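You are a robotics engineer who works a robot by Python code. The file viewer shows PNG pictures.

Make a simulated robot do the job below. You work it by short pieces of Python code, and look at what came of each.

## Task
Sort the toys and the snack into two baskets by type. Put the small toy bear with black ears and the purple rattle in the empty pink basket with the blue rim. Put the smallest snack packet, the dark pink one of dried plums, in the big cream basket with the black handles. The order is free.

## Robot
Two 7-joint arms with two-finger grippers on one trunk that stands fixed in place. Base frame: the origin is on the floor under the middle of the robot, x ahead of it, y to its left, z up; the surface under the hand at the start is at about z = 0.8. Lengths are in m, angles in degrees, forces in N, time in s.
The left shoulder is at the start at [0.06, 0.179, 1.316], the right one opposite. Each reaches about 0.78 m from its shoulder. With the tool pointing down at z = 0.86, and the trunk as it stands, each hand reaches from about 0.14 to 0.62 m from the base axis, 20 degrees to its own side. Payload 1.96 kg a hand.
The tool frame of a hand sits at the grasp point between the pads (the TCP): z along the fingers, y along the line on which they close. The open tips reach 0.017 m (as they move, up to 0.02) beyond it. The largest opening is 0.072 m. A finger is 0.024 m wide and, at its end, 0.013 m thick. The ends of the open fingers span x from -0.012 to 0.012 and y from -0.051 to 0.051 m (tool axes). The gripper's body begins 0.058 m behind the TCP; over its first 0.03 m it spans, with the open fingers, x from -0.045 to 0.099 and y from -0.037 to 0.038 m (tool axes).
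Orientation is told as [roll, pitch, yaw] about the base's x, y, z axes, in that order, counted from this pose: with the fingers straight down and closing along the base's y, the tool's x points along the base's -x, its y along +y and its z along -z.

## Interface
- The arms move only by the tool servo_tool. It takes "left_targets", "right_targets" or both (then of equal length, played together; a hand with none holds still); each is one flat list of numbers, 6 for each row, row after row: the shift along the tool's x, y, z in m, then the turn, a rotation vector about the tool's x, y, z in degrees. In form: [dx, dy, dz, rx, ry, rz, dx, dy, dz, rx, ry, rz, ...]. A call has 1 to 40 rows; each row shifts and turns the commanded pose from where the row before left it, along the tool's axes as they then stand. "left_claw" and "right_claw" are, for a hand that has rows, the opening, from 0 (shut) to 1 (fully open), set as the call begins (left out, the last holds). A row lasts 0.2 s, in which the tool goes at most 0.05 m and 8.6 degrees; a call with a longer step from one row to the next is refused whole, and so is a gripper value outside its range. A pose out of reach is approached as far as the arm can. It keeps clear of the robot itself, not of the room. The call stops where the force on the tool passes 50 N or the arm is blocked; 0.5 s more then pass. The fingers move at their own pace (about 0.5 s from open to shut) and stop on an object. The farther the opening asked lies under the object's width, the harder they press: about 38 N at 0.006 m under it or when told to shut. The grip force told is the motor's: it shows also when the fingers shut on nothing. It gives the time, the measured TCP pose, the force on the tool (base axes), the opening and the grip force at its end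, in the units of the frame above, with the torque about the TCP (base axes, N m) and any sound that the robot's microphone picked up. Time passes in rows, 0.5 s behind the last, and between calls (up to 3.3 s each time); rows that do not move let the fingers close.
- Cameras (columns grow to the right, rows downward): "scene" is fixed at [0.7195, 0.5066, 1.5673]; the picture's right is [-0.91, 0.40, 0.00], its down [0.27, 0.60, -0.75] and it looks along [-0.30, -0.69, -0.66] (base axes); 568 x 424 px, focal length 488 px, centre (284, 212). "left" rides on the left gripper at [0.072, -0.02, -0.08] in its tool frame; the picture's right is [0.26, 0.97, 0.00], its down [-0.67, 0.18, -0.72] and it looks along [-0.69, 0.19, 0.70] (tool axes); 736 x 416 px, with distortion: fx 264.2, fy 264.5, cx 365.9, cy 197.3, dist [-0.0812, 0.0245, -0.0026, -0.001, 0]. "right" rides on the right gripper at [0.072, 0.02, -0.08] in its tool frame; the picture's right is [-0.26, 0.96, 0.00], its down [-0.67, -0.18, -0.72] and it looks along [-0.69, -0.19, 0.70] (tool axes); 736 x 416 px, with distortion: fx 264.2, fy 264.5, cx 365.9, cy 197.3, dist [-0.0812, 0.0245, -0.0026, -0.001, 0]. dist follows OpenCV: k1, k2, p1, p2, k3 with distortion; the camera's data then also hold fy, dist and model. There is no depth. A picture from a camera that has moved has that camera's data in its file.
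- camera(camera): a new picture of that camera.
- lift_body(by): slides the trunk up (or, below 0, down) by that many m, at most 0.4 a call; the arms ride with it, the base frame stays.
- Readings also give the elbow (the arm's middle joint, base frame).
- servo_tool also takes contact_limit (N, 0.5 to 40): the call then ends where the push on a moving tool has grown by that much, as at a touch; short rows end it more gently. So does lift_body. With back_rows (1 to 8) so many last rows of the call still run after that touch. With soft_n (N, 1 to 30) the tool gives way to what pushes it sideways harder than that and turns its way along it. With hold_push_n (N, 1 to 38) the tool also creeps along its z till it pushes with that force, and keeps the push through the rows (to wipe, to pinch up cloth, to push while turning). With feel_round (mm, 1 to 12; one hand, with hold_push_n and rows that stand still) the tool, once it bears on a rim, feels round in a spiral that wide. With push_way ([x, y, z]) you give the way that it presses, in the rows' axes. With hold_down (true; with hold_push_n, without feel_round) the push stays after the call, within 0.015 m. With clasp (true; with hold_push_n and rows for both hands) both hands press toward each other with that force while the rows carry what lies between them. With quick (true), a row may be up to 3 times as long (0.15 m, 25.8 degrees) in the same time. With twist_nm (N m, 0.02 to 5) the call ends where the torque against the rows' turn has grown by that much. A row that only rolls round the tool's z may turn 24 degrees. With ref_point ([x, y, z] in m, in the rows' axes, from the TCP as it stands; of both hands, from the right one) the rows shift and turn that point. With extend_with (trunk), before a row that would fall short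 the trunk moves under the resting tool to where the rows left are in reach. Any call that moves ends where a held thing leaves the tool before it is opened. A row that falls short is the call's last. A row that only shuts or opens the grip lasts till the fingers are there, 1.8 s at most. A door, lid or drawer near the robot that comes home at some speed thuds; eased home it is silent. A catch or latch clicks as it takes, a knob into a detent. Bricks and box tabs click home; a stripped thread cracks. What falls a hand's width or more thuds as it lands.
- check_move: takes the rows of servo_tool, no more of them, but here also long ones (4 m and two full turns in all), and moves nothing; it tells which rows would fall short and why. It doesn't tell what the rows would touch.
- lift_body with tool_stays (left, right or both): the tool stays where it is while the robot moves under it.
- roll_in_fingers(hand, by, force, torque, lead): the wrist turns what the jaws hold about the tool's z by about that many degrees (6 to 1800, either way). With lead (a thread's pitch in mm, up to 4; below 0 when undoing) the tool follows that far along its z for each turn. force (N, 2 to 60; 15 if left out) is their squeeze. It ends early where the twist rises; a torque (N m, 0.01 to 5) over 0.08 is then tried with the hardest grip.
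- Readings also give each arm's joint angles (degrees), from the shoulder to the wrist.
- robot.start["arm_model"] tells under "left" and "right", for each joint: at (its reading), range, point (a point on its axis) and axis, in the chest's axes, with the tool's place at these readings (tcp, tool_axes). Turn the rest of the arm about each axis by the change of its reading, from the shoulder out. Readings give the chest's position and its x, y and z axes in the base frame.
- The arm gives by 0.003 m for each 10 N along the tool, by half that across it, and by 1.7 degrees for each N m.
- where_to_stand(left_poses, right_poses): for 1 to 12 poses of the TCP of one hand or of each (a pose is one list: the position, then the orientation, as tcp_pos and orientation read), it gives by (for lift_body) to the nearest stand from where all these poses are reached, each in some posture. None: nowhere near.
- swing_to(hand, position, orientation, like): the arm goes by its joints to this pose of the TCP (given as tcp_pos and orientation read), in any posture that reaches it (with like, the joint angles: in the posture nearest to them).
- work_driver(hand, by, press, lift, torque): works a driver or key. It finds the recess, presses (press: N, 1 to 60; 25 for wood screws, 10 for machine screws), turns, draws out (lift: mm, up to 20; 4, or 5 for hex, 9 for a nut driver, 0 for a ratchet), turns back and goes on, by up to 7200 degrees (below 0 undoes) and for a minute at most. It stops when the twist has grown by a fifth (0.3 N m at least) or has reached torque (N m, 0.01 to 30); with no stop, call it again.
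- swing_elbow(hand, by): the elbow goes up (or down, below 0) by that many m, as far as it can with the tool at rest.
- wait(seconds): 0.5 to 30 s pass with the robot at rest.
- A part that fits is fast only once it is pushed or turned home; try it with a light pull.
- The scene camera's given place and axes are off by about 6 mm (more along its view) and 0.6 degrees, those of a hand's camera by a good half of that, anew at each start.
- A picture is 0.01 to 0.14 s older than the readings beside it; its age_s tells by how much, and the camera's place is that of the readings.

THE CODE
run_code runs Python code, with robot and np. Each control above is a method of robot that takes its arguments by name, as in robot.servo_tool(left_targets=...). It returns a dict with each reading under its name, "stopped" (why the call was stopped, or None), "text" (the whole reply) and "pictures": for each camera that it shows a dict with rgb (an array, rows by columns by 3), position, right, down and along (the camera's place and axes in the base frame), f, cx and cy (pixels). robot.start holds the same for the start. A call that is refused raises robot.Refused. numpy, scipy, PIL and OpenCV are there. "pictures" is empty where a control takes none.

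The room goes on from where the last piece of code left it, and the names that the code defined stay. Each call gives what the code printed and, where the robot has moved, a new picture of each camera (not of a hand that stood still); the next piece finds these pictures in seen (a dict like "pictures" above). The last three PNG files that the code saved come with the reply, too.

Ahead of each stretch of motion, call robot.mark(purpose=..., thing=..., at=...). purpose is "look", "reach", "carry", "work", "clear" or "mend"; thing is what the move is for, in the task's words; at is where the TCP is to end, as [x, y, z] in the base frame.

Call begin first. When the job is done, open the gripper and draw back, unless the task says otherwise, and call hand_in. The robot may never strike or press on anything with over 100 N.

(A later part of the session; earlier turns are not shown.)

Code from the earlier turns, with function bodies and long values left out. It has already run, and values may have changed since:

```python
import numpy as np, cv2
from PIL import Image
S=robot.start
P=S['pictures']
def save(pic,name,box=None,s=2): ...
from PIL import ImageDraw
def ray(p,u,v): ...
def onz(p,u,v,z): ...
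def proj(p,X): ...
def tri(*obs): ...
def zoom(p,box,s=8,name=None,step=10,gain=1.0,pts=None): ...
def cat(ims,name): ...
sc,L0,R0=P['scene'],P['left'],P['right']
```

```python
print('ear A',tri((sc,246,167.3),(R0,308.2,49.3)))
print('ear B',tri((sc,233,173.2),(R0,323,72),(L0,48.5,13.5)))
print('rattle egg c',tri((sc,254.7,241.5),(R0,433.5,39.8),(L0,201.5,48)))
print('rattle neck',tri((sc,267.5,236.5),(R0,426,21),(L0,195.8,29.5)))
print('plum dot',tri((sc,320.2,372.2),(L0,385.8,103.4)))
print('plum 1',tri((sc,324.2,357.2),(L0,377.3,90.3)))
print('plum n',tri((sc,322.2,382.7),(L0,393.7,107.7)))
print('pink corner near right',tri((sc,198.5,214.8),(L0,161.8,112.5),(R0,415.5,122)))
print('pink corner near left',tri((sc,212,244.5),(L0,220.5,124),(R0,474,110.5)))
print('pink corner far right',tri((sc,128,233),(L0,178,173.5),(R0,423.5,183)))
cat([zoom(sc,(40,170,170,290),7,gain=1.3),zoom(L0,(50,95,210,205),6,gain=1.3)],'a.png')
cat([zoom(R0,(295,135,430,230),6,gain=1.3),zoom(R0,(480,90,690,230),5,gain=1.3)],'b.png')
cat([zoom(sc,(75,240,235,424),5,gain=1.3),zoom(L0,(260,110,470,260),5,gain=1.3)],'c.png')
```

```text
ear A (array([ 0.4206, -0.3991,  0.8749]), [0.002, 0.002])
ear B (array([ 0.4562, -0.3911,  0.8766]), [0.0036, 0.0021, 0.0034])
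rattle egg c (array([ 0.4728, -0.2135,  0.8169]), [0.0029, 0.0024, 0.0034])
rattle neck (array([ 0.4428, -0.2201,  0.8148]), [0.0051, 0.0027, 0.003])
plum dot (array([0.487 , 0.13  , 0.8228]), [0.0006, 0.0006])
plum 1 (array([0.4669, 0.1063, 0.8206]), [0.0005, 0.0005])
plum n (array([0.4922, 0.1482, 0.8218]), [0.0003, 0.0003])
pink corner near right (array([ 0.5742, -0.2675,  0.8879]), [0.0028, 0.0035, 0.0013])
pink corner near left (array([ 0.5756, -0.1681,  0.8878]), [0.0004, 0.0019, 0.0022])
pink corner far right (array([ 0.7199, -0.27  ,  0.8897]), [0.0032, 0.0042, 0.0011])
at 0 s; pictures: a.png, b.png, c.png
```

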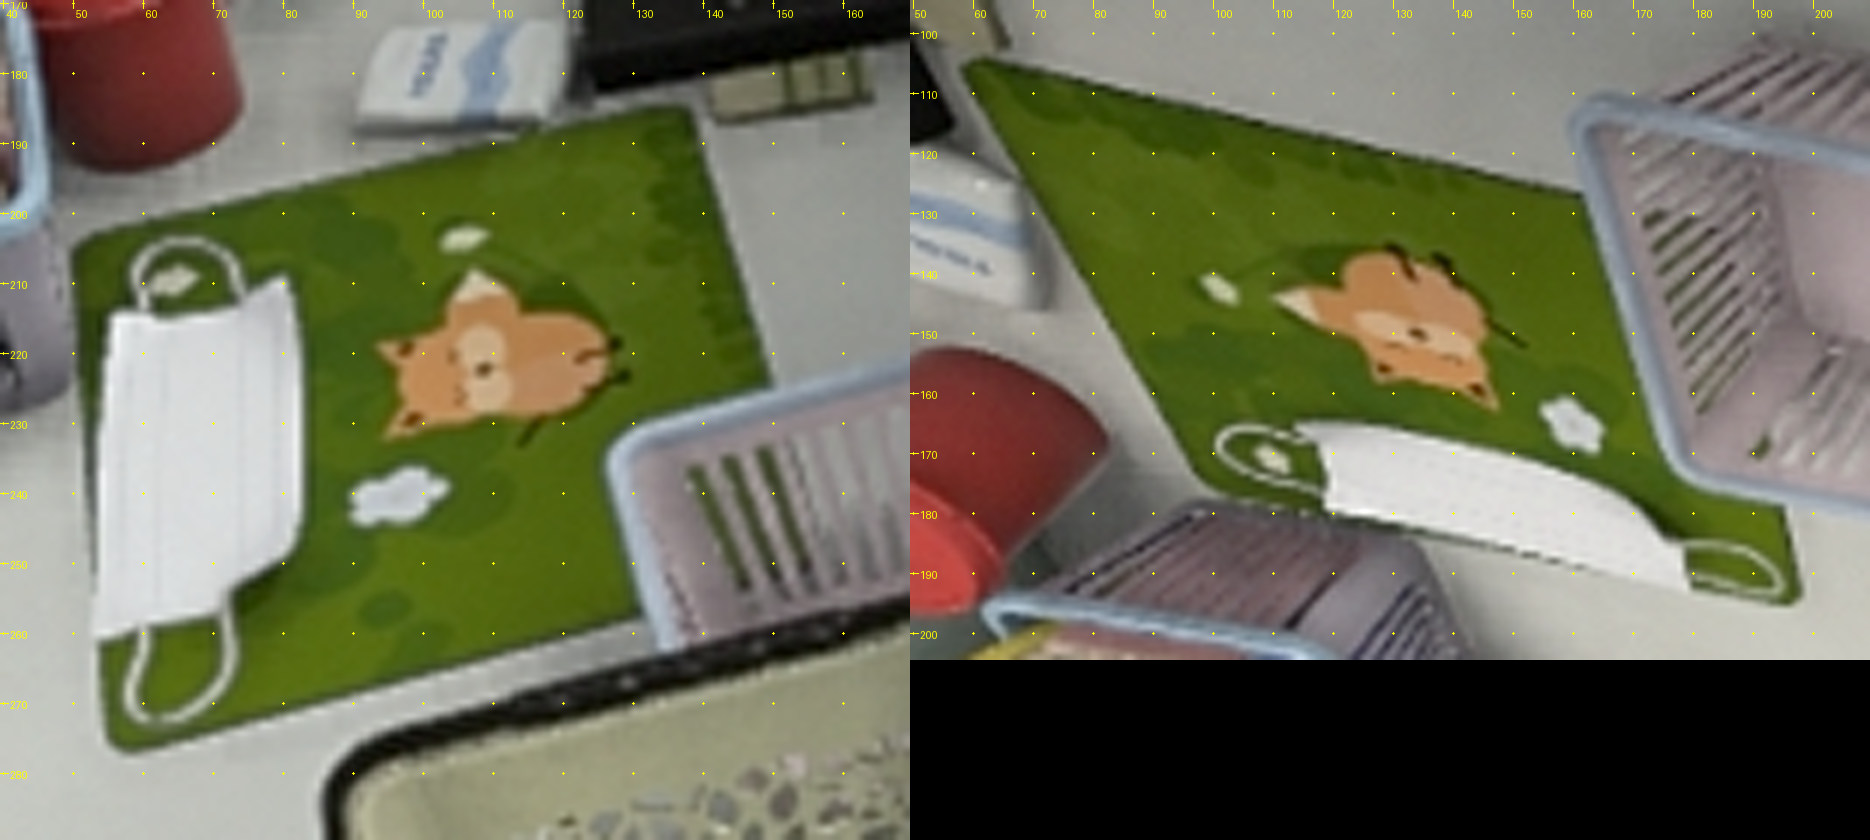

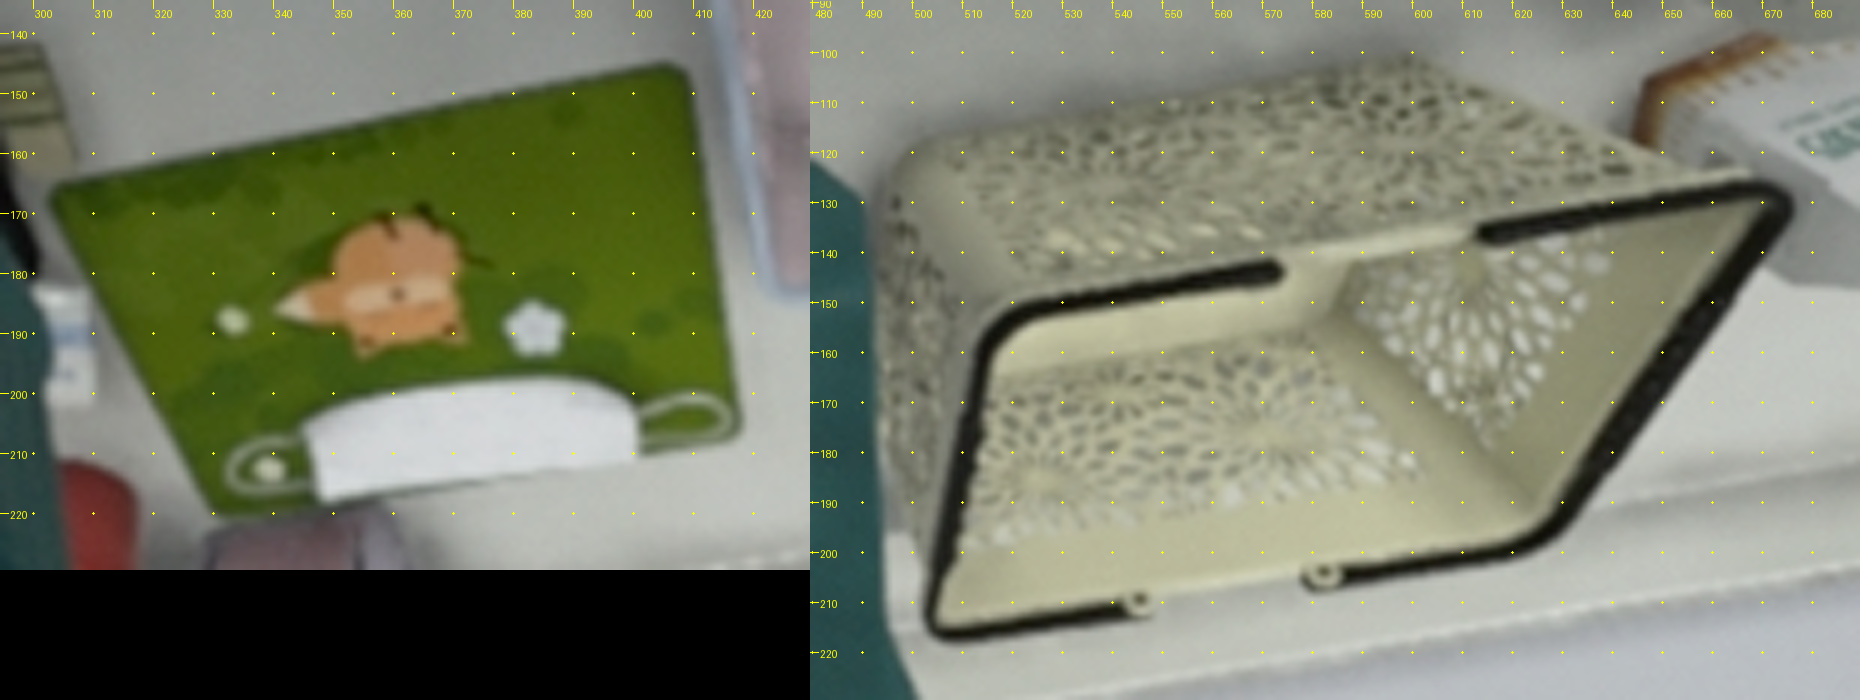

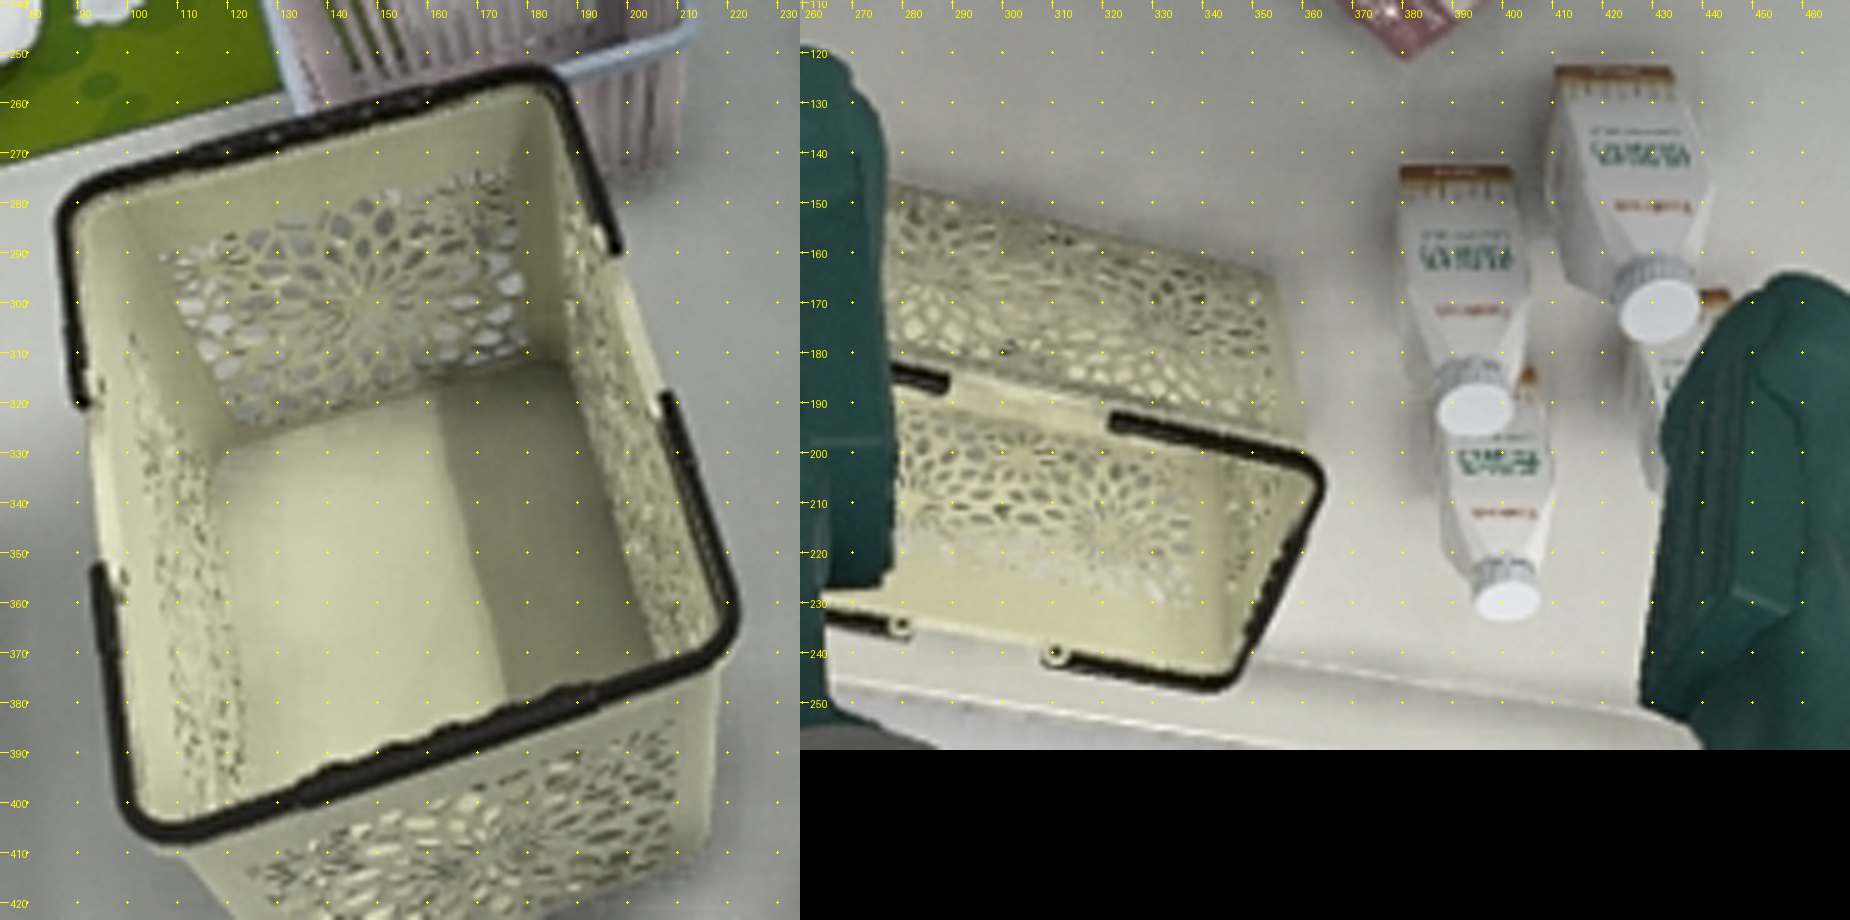

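```python
from scipy.optimize import least_squares
from scipy.spatial.transform import Rotation as Rot
pts={
'earA':dict(s=(246,167.3),r=(308.2,49.3)),
'earB':dict(s=(233,173.2),r=(323,72),l=(48.5,13.5)),
'egg':dict(s=(254.7,241.5),r=(433.5,39.8),l=(201.5,48)),
'dot':dict(s=(320.2,372.2),l=(385.8,103.4)),
'p1':dict(s=(324.2,357.2),l=(377.3,90.3)),
'pn':dict(s=(322.2,382.7),l=(393.7,107.7)),
'pk_nr':dict(s=(198.5,214.8),l=(161.8,112.5),r=(415.5,122)),
'pk_nl':dict(s=(212,244.5),l=(220.5,124),r=(474,110.5)),
'pk_fr':dict(s=(128,233),l=(178,173.5),r=(423.5,183)),
'm_nose':dict(s=(108.7,222.3),l=(134,150.1),r=(360.7,183.4)),
'm_flower':dict(s=(96.3,240.4),l=(159.7,165.2),r=(383.5,189.1)),
'm_f2':dict(s=(105.8,203.5),l=(101,142.6),r=(333.3,187.8)),
'm_f3':dict(s=(64.3,209.4),l=(109.9,170.9),r=(339.5,212.6)),
'c_h1':dict(s=(197.8,290),l=(289,186),r=(573.5,143.8)),
'c_h2':dict(s=(207.5,318),l=(321.5,193.8),r=(613,136.5)),
'c_nl':dict(s=(219.5,367),l=(362.5,203.5),r=(673,128.5)),
'c_fl':dict(s=(103,405),l=(345.5,245.5),r=(625.5,198)),
'c_nr':dict(s=(184.5,255),r=(517,155)),
'c_fr':dict(s=(88.5,280),r=(504.5,215.5)),
'cap1':dict(s=(322.8,400.5),l=(431.3,171.6)),
'cap2':dict(s=(264,387.5),l=(394.6,191.5)),
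}
def corr(p,x):
    q=dict(p);R=Rot.from_rotvec(x[3:6]).as_matrix()
    q['position']=np.array(p['position'])+x[:3]
    for k in('right','down','along'):q[k]=R@np.array(p[k])
    return q
cams=dict(s=sc,l=L0,r=R0);names=list(pts)
X0=np.array([tri(*[(cams[c],*uv) for c,uv in pts[n].items()])[0] for n in names])
def res(x):
    cc={c:corr(cams[c],x[6*i:6*i+6]) for i,c in enumerate('slr')}
    X=x[18:].reshape(-1,3);r=[]
    for n,Xi in zip(names,X):
        sg=0.35 if n.startswith('m_') or n in('dot','p1','pn','earA','earB') else 0.8
        for c,uv in pts[n].items(): r+=list((proj(cc[c],Xi)[0]-uv)/sg)
    for i,k in enumerate((1,.55,.55)):
        r+=list(x[6*i:6*i+3]/(0.004*k))+list(x[6*i+3:6*i+6]/(np.radians(.4)*k))
    z=[Xi[2] for n,Xi in zip(names,X) if n.startswith('m_')];r+=list((z-np.mean(z))/0.0003)
    return np.array(r)
o=least_squares(res,np.r_[np.zeros(18),X0.ravel()],x_scale=0.01)
print(o.cost,o.x[:18].reshape(3,6).round(4))
XX=dict(zip(names,o.x[18:].reshape(-1,3)))
for n,a in zip(names,X0):print(n,a,XX[n].round(4))
scC,LC,RC=[corr(cams[c],o.x[6*i:6*i+6]) for i,c in enumerate('slr')]
cal=o.x[:18].reshape(3,6)
print('packet corners L',[onz(LC,u,v,0.811).round(4) for u,v in[(379.5,80),(401.5,103.5),(381,122),(358.5,98.5)]])
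print('packet corners S',[onz(scC,u,v,0.811).round(4) for u,v in[(332.5,357),(331,391),(296.5,387),(302,352)]])
print('bottle1 base',[onz(LC,u,v,0.8).round(4) for u,v in[(410.5,123),(434,123),(379.5,142.7),(402,142.7)]])
print('rattle end',[onz(scC,280.5,229.7,z).round(4) for z in(.805,.81,.82)])
print('pk_fl',onz(LC,226.5,181.5,XX['pk_fr'][2]))
```

```text
16.434235866488297 [[-0.001   0.0029  0.0001 -0.0053 -0.0004  0.0016]
 [ 0.0025 -0.0013 -0.0011  0.0043  0.0016  0.0005]
 [-0.0022  0.0004  0.0011 -0.0001 -0.0004 -0.0007]]
earA [ 0.4206 -0.3991  0.8749] [ 0.4196 -0.3991  0.8792]
earB [ 0.4562 -0.3911  0.8766] [ 0.4561 -0.3904  0.8782]
egg [ 0.4728 -0.2135  0.8169] [ 0.4721 -0.213   0.8197]
dot [0.487  0.13   0.8228] [0.4871 0.1297 0.8262]
p1 [0.4669 0.1063 0.8206] [0.4671 0.1061 0.8243]
pn [0.4922 0.1482 0.8218] [0.4923 0.1477 0.8252]
pk_nr [ 0.5742 -0.2675  0.8879] [ 0.5733 -0.267   0.8896]
pk_nl [ 0.5756 -0.1681  0.8878] [ 0.5751 -0.1676  0.8894]
pk_fr [ 0.7199 -0.27    0.8897] [ 0.7196 -0.2699  0.8905]
m_nose [ 0.7546 -0.4174  0.8094] [ 0.7543 -0.4171  0.8105]
m_flower [ 0.7889 -0.3671  0.8097] [ 0.7888 -0.3669  0.8105]
m_f2 [ 0.7502 -0.4881  0.8102] [ 0.7504 -0.4884  0.8105]
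m_f3 [ 0.8432 -0.504   0.8113] [ 0.8442 -0.505   0.8106]
c_h1 [ 0.6415 -0.0232  0.9453] [ 0.6405 -0.023   0.9467]
c_h2 [0.6439 0.0392 0.9463] [0.6428 0.0387 0.9474]
c_nl [0.6524 0.1265 0.9456] [0.6514 0.1266 0.9471]
c_fl [0.8105 0.1214 0.948 ] [0.8099 0.1207 0.9495]
c_nr [ 0.6414 -0.1108  0.9432] [ 0.6405 -0.1117  0.945 ]
c_fr [ 0.8015 -0.1166  0.9444] [ 0.801  -0.1171  0.9461]
cap1 [0.5397 0.2292 0.9412] [0.5395 0.2285 0.943 ]
cap2 [0.6054 0.1799 0.9421] [0.605  0.1793 0.9437]
packet corners L [array([0.4519, 0.1065, 0.811 ]), array([0.4857, 0.1636, 0.811 ]), array([0.5367, 0.1359, 0.811 ]), array([0.4982, 0.0769, 0.811 ])]
packet corners S [array([0.4491, 0.1043, 0.811 ]), array([0.4815, 0.16  , 0.811 ]), array([0.5308, 0.1304, 0.811 ]), array([0.4938, 0.0736, 0.811 ])]
bottle1 base [array([0.5278, 0.2015, 0.8   ]), array([0.5139, 0.2516, 0.8   ]), array([0.5945, 0.1509, 0.8   ]), array([0.5808, 0.2014, 0.8   ])]
rattle end [array([ 0.4001, -0.2383,  0.805 ]), array([ 0.4022, -0.2334,  0.81  ]), array([ 0.4064, -0.2236,  0.82  ])]
pk_fl [ 0.71900617 -0.16790607  0.89051117]
at 0 s; pictures: none, as the robot has not moved
```

```python
for z in (0.803,0.808):
    print(z,'floor far right',onz(LC,197,150,z).round(3),onz(RC,423,156,z).round(3),'far edge',onz(LC,221,154,z).round(3),'near bottom',onz(LC,190,101,z).round(3),onz(LC,229,109,z).round(3),onz(RC,416,105,z).round(3),onz(RC,455,98,z).round(3))
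print('cream floor',[onz(scC,u,v,0.807).round(3) for u,v in[(118,330),(187,311)]],onz(LC,354,163,.805).round(3),onz(LC,278,146,.805).round(3))
print(tri((LC,197,150),(RC,423,156)))
R_home=np.diag([-1.,1,-1])
def ori2R(o): return Rot.from_euler('xyz',o,degrees=True).as_matrix()@R_home
def R2ori(R): return Rot.from_matrix(R@R_home.T).as_euler('xyz',degrees=True)
tl=np.array(S['left_tcp_pos']);Rl=ori2R(S['left_orientation'])
tp=np.array([[x,y,z] for x in(-.045,.099) for y in(-.037,.038) for z in(-.058,-.088)]+[[.072,-.02,-.08],[0,.043,.017],[0,-.043,.017],[0,0,-.118],[0,0,-.188]])
zoom(sc,(360,0,500,150),8,'a.png',gain=1.8,pts=tl+tp@Rl.T)
tr=np.array(S['right_tcp_pos']);Rr=ori2R(S['right_orientation'])
zoom(sc,(220,0,330,80),10,'b.png',gain=1.8,pts=tr+tp@Rr.T)
def mkR(yaw,tilt,az=0):
    # yaw about vertical, then fingers lean by tilt toward azimuth az
    ax=np.array([np.sin(np.radians(az)),-np.cos(np.radians(az)),0])
    return Rot.from_rotvec(ax*np.radians(tilt)).as_matrix()@ori2R([0,0,yaw])
def pose(p,R): return [float(a) for a in list(p)+list(R2ori(R))]
print(mkR(0,20)[:,2])
for t in (10,15,20,25):
    print(t,robot.where_to_stand(right_poses=[pose([.672,-.215,.85],mkR(15,t))])['text'])
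for x in (.72,.735,.75):
    print(x,robot.where_to_stand(left_poses=[pose([x,.05,.905],mkR(90,40))])['text'])
```

```text
0.803 floor far right [ 0.722 -0.268  0.803] [ 0.716 -0.257  0.803] far edge [ 0.72  -0.212  0.803] near bottom [ 0.593 -0.261  0.803] [ 0.592 -0.182  0.803] [ 0.588 -0.255  0.803] [ 0.592 -0.179  0.803]
0.808 floor far right [ 0.717 -0.265  0.808] [ 0.712 -0.257  0.808] far edge [ 0.715 -0.209  0.808] near bottom [ 0.589 -0.258  0.808] [ 0.589 -0.18   0.808] [ 0.585 -0.256  0.808] [ 0.589 -0.18   0.808]
cream floor [array([ 0.785, -0.109,  0.807]), array([ 0.656, -0.1  ,  0.807])] [0.664 0.107 0.805] [ 0.66  -0.076  0.805]
(array([ 0.7043, -0.2578,  0.8206]), [0.0015, 0.0015])
[ 0.34202014  0.         -0.93969262]
10 by: None
15 by: None
20 by: -0.3
25 by: -0.3
0.72 by: -0.3
0.735 by: None
0.75 by: None
at 0 s; pictures: scene, a.png, b.png
```

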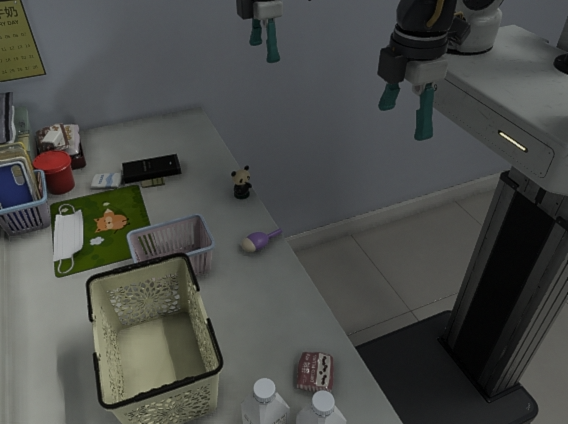

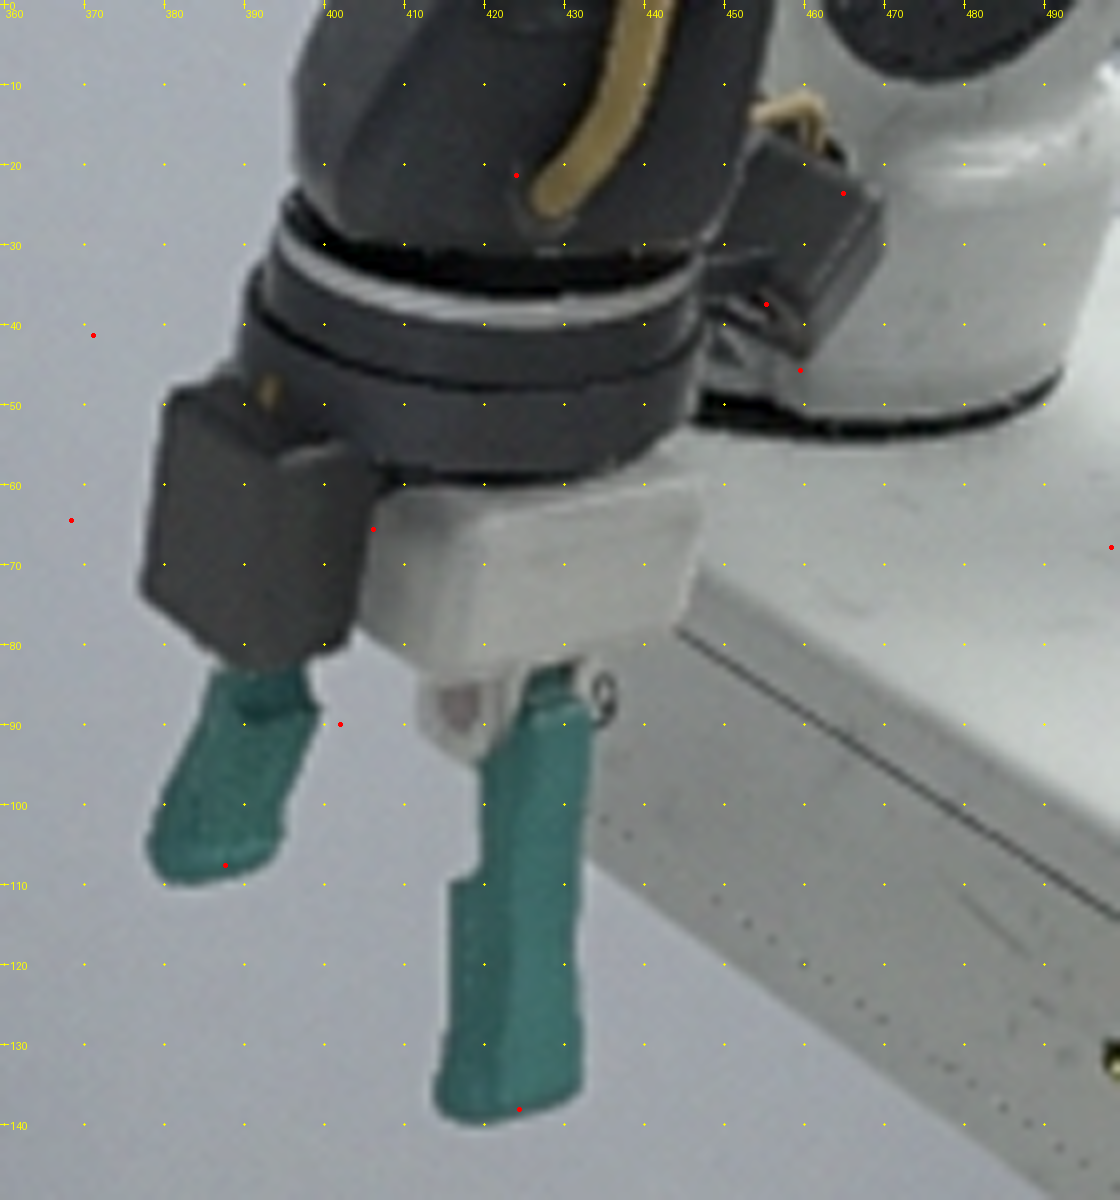

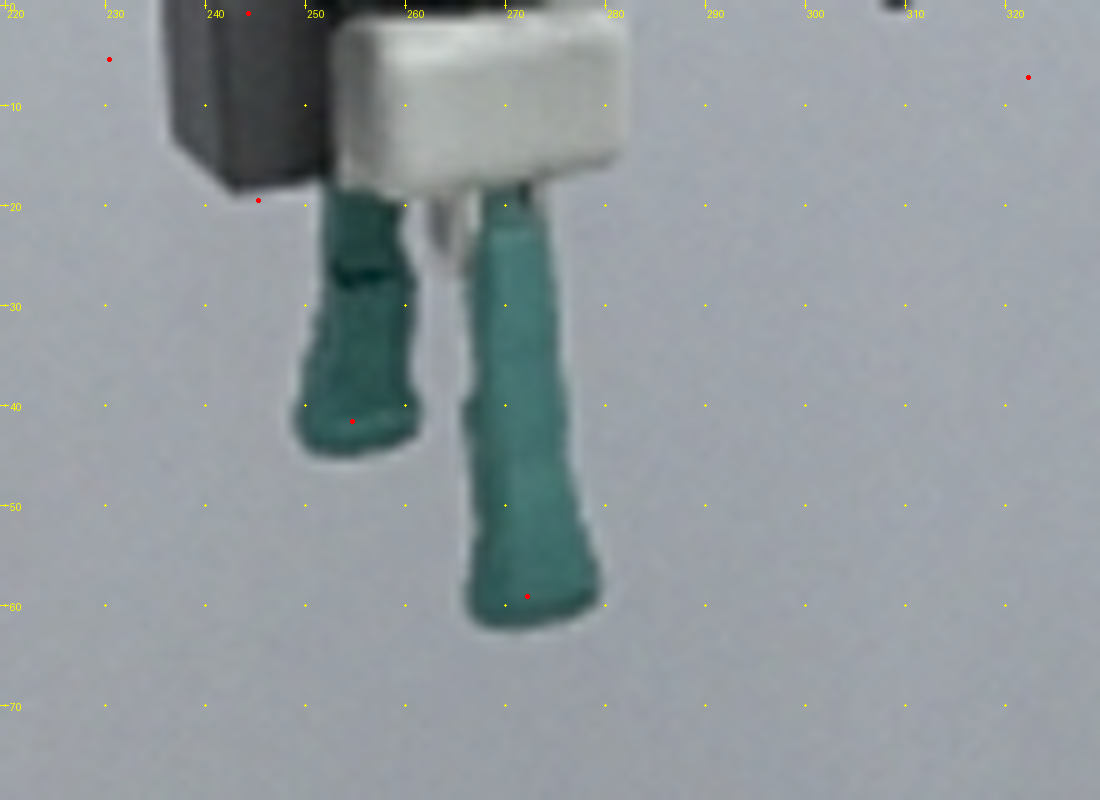

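```python
AM=S['arm_model']
CH0=np.array(S['chest position']);CA=np.array(S['chest axes']).T
def fk(h,q,dz=0,allp=False):
    m=AM[h];R=np.eye(3);t=np.zeros(3);ps=[]
    for i in range(7):
        a=np.array(m['axis'][i]);p=np.array(m['point'][i])
        ps.append(R@p+t)
        Ri=Rot.from_rotvec(a/np.linalg.norm(a)*np.radians(q[i]-m['at'][i])).as_matrix()
        t=t+R@(p-Ri@p);R=R@Ri
    C=CH0+[0,0,dz]
    pos=C+CA@(R@np.array(m['tcp'])+t);Rt=CA@R@np.array(m['tool_axes']).T
    if allp:return pos,Rt,[C+CA@p for p in ps]
    return pos,Rt
def ik(h,p,R,dz,q0=None,mg=1):
    rg=np.array(AM[h]['range']);q0=np.clip(AM[h]['at'] if q0 is None else q0,rg[:,0]+mg+.1,rg[:,1]-mg-.1)
    def f(q):
        a,b=fk(h,q,dz);return np.r_[(a-p)*1000,Rot.from_matrix(b@R.T).as_rotvec()*300,q[2]*0.005,q[4]*0.005]
    o=least_squares(f,q0,bounds=(rg[:,0]+mg,rg[:,1]-mg),max_nfev=60)
    return o.x,np.linalg.norm(o.fun[:6])
tests=[('right',[.472,-.213,.83],mkR(15,0),'rattle0'),('right',[.472,-.213,.83],mkR(15,18,15),'rattle18'),
('right',[.438,-.393,.86],mkR(13,0),'bear0'),('right',[.438,-.393,.86],mkR(13,12,13),'bear12'),
('right',[.672,-.215,.845],mkR(15,18),'pl18'),('right',[.672,-.215,.94],mkR(15,18),'pl18hi'),('right',[.672,-.215,.94],mkR(15,26),'pl26hi'),
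('right',[.615,-.21,.865],mkR(0,8),'bearpl'),('right',[.615,-.21,.97],mkR(0,15),'bearplhi'),
('left',[.491,.119,.825],mkR(58,0),'pack'),('left',[.73,.05,.9],mkR(90,40),'cream'),('left',[.68,.05,1.02],mkR(90,40),'creamhi')]
for dz in(-.15,-.2,-.25,-.3):
    print(dz)
    for h,p,R,n in tests:
        q,e=ik(h,np.array(p),R,dz);print('  ',n,round(e,1),q.round(0))
```

```text
-0.15
   rattle0 0.0 [  5.  57.  -0.  97.  -0.  26. -20.]
   rattle18 0.0 [ 18.  54.  10. 110.   0.   0. -28.]
   bear0 0.0 [ 30.  54.  -0.  94.  -0.  32. -43.]
   bear12 0.0 [ 42.  52.  10. 101.   4.  19. -53.]
   pl18 0.0 [  4.  84.   1.  38.   1.  40. -20.]
   pl18hi 0.0 [  4.  68.   1.  50.   1.  44. -19.]
   pl26hi 0.0 [  5.  62.   2.  63.   1.  29. -20.]
   bearpl 0.0 [ 4. 71.  0. 59.  0. 43. -4.]
   bearplhi 0.0 [ 4. 52.  1. 74.  1. 39. -4.]
   pack 0.0 [-8. 61. -0. 90. -0. 29. 66.]
   cream 0.0 [-22.  86. -27.  35.  22.  24. 101.]
   creamhi 0.0 [-22.  53. -12.  71.  -6.  19. 113.]
-0.2
   rattle0 0.0 [  5.  48.  -0. 101.  -0.  31. -20.]
   rattle18 0.0 [ 18.  45.  11. 114.   2.   5. -28.]
   bear0 0.0 [ 30.  46.  -0.  97.  -0.  37. -43.]
   bear12 0.0 [ 41.  44.   9. 104.   6.  24. -53.]
   pl18 0.0 [  4.  74.   1.  47.   1.  41. -19.]
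   pl18hi 0.0 [  4.  62.   1.  52.   1.  48. -19.]
   pl26hi 0.0 [  5.  56.   2.  64.   1.  34. -20.]
   bearpl 0.0 [ 4. 63.  0. 63.  0. 46. -4.]
   bearplhi 0.0 [ 4. 46.  1. 74.  1. 45. -4.]
   pack 0.0 [-8. 52. -0. 95. -0. 33. 66.]
   cream 0.0 [-20.  76. -17.  42.   7.  25. 105.]
   creamhi 0.0 [-21.  47. -10.  70.  -7.  24. 112.]
-0.25
   rattle0 0.0 [  5.  40.  -0. 104.  -0.  36. -20.]
   rattle18 0.0 [ 18.  35.  12. 117.   4.  12. -29.]
   bear0 0.0 [ 30.  39.  -0.  98.  -0.  43. -43.]
   bear12 0.0 [ 40.  36.   8. 106.   8.  31. -53.]
   pl18 0.0 [  4.  67.   1.  51.   1.  44. -19.]
   pl18hi 0.5 [  4.  58.   1.  50.  -0.  54. -19.]
   pl26hi 0.0 [  5.  51.   1.  63.   1.  39. -20.]
   bearpl 0.0 [ 4. 57.  0. 65.  0. 51. -4.]
   bearplhi 0.0 [ 4. 42.  1. 71.  1. 52. -4.]
   pack 0.0 [-8. 44. -0. 97. -0. 39. 66.]
   cream 0.0 [-17.  68.  -8.  46.  -6.  28. 110.]
   creamhi 0.0 [-20.  43.  -9.  67.  -7.  31. 110.]
-0.3
   rattle0 0.0 [  5.  33.  -0. 104.  -0.  43. -20.]
   rattle18 0.0 [ 17.  26.  10. 118.   8.  19. -31.]
   bear0 0.0 [ 30.  33.  -0.  98.  -0.  49. -43.]
   bear12 0.0 [ 39.  29.   7. 106.   9.  38. -53.]
   pl18 0.0 [  4.  62.   1.  52.   1.  49. -19.]
   pl18hi 15.3 [  5.  50.   2.  55.  -0.  54. -19.]
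   pl26hi 0.0 [  5.  48.   1.  60.   1.  46. -20.]
   bearpl 5.3 [ 4. 51.  1. 67. -0. 54. -3.]
   bearplhi 13.3 [ 5. 36.  2. 72. -0. 54. -3.]
   pack 0.0 [-8. 37. -0. 98. -0. 45. 66.]
   cream 0.0 [-16.  63.  -7.  45.  -6.  33. 109.]
   creamhi 0.0 [-19.  41.  -7.  62.  -7.  39. 109.]
at 0 s; pictures: none, as the robot has not moved
```

```python
def rows_between(p0,R0_,wps):
    rows=[];p=np.array(p0,float);R=R0_
    for q,Rq in wps:
        rows+=list(R.T@(np.array(q)-p))+list(np.degrees(Rot.from_matrix(R.T@Rq).as_rotvec()))
        p=np.array(q,float);R=Rq
    return [float(a) for a in rows]
up=np.array([0,0,.22])
for x,t in((.73,40),(.74,40),(.75,40),(.72,33),(.73,33),(.74,33),(.715,28),(.725,28)):
    r=robot.check_move(left_targets=rows_between(tl,Rl,[(np.array([.491,.119,.825])+up,mkR(58,0)),(np.array([.52,.06,1.0])+up,mkR(80,20)),(np.array([.68,.05,1.02])+up,mkR(90,40)),(np.array([x,.055,.9])+up,mkR(90,t))]))
    print(x,t,r['text'])
for x,t in((.672,18),(.672,15),(.672,12),(.66,10),(.65,8),(.64,6)):
    r=robot.check_move(right_targets=rows_between(tr,Rr,[(np.array([.472,-.213,.83])+up,mkR(15,10)),(np.array([.65,-.215,.94])+up,mkR(15,20)),(np.array([x,-.215,.845])+up,mkR(15,t))]))
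    print(x,t,r['text'])
```

```text
0.73 40 every row is in reach
0.74 40 every row is in reach
0.75 40 every row is in reach
0.72 33 every row is in reach
0.73 33 every row is in reach
0.74 33 left hand would fall short: row 4 (row 4: the arm is stretched; short by 0.008 m and 0.0 degrees; no clear posture reaches the last pose from here; it does with the tool turned by [0.0, -30.0, 0.0] degrees about the base axes; with extend_with the robot looks for a place from which the rows are in reach)
0.715 28 every row is in reach
0.725 28 left hand would fall short: row 4 (row 4: joint 6 at its end (1 is at the shoulder); short by 0.005 m and 0.0 degrees; no clear posture reaches the last pose from here; it does with the tool turned by [0.0, -30.0, 0.0] degrees about the base axes; with extend_with the robot looks for a place from which the rows are in reach)
0.672 18 every row is in reach
0.672 15 every row is in reach
0.672 12 every row is in reach
0.66 10 every row is in reach
0.65 8 every row is in reach
0.64 6 right hand would fall short: row 3 (row 3: joint 6 at its end (1 is at the shoulder); short by 0.004 m and 1.0 degrees; another posture of the arm reaches the last pose; with extend_with the robot looks for a place from which the rows are in reach)
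at 0 s; pictures: scene
```

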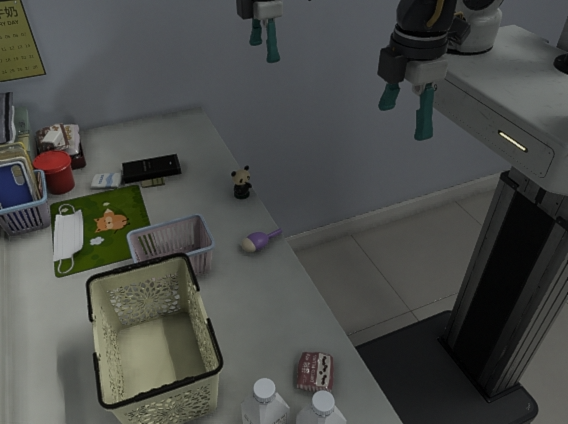

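```python
robot.mark(purpose='reach',thing='purple rattle',at=[0.472,-0.213,0.829])
r=robot.lift_body(by=-0.22);last=r
print(r['text'])
```

```text
clock: 3.2
left_tcp_pos: [0.3369, 0.0474, 1.0192]
left_orientation: [0.1, 0.1, 0.0]
left_contact_force: [-0.3, 0.5, 0.0]
left_moment: [0.0, 0.02, -0.01]
left_width: 0.0719
left_gripper_force: 0.1
left_joint angles: [-22.9, -0.1, 2.5, 126.5, 0.0, 53.6, 25.4]
left_elbow: [0.0889, 0.1632, 1.3677]
right_tcp_pos: [0.4014, -0.3075, 0.9933]
right_orientation: [0.1, 0.1, 0.1]
right_contact_force: [1.8, 0.3, 0.2]
right_moment: [0.0, -0.02, 0.0]
right_width: 0.0719
right_gripper_force: 0.0
right_joint angles: [23.6, 13.8, 3.3, 114.8, -1.0, 51.5, -19.7]
right_elbow: [0.1484, -0.2181, 1.3487]
trunk travel left (down, up): [-0.641, 0.349]
chest position: [0.0017, -0.0012, 1.0965]
chest axes: [[1.0, 0.0, -0.0013], [0.0, 1.0, 0.0007], [0.0013, -0.0007, 1.0]]
at 3 s; pictures: scene, right, left
```

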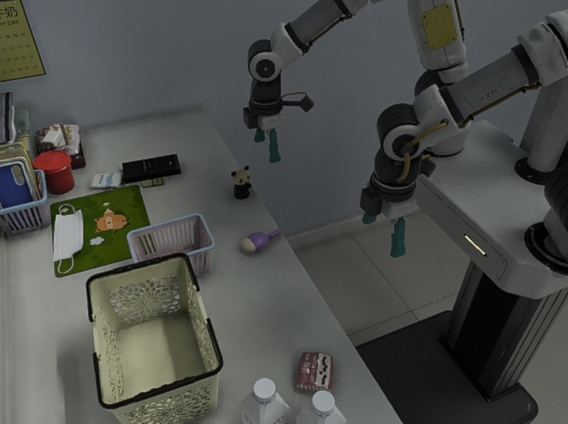

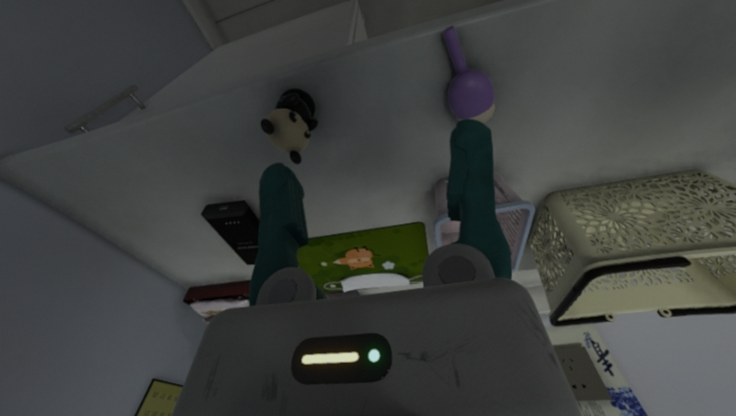

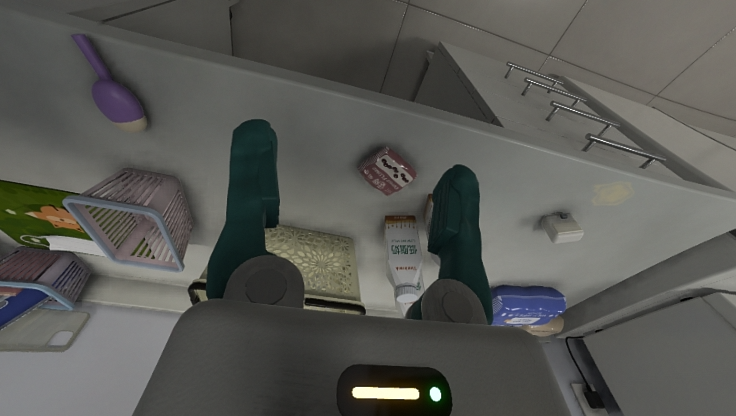

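```python
S1,L1,R1=seen['scene'],seen['left'],seen['right']
cat([zoom(R1,(250,80,330,170),10,gain=1.8),zoom(R1,(430,20,510,130),9,gain=1.8)],'a.png')
cat([zoom(L1,(55,20,205,280),4,gain=1.4),zoom(L1,(345,135,430,225),11,gain=1.4)],'b.png')
cat([zoom(S1,(230,30,330,175),7,gain=1.6),zoom(S1,(345,90,460,265),6,gain=1.6)],'c.png')
```

```text
at 3 s; pictures: a.png, b.png, c.png
```

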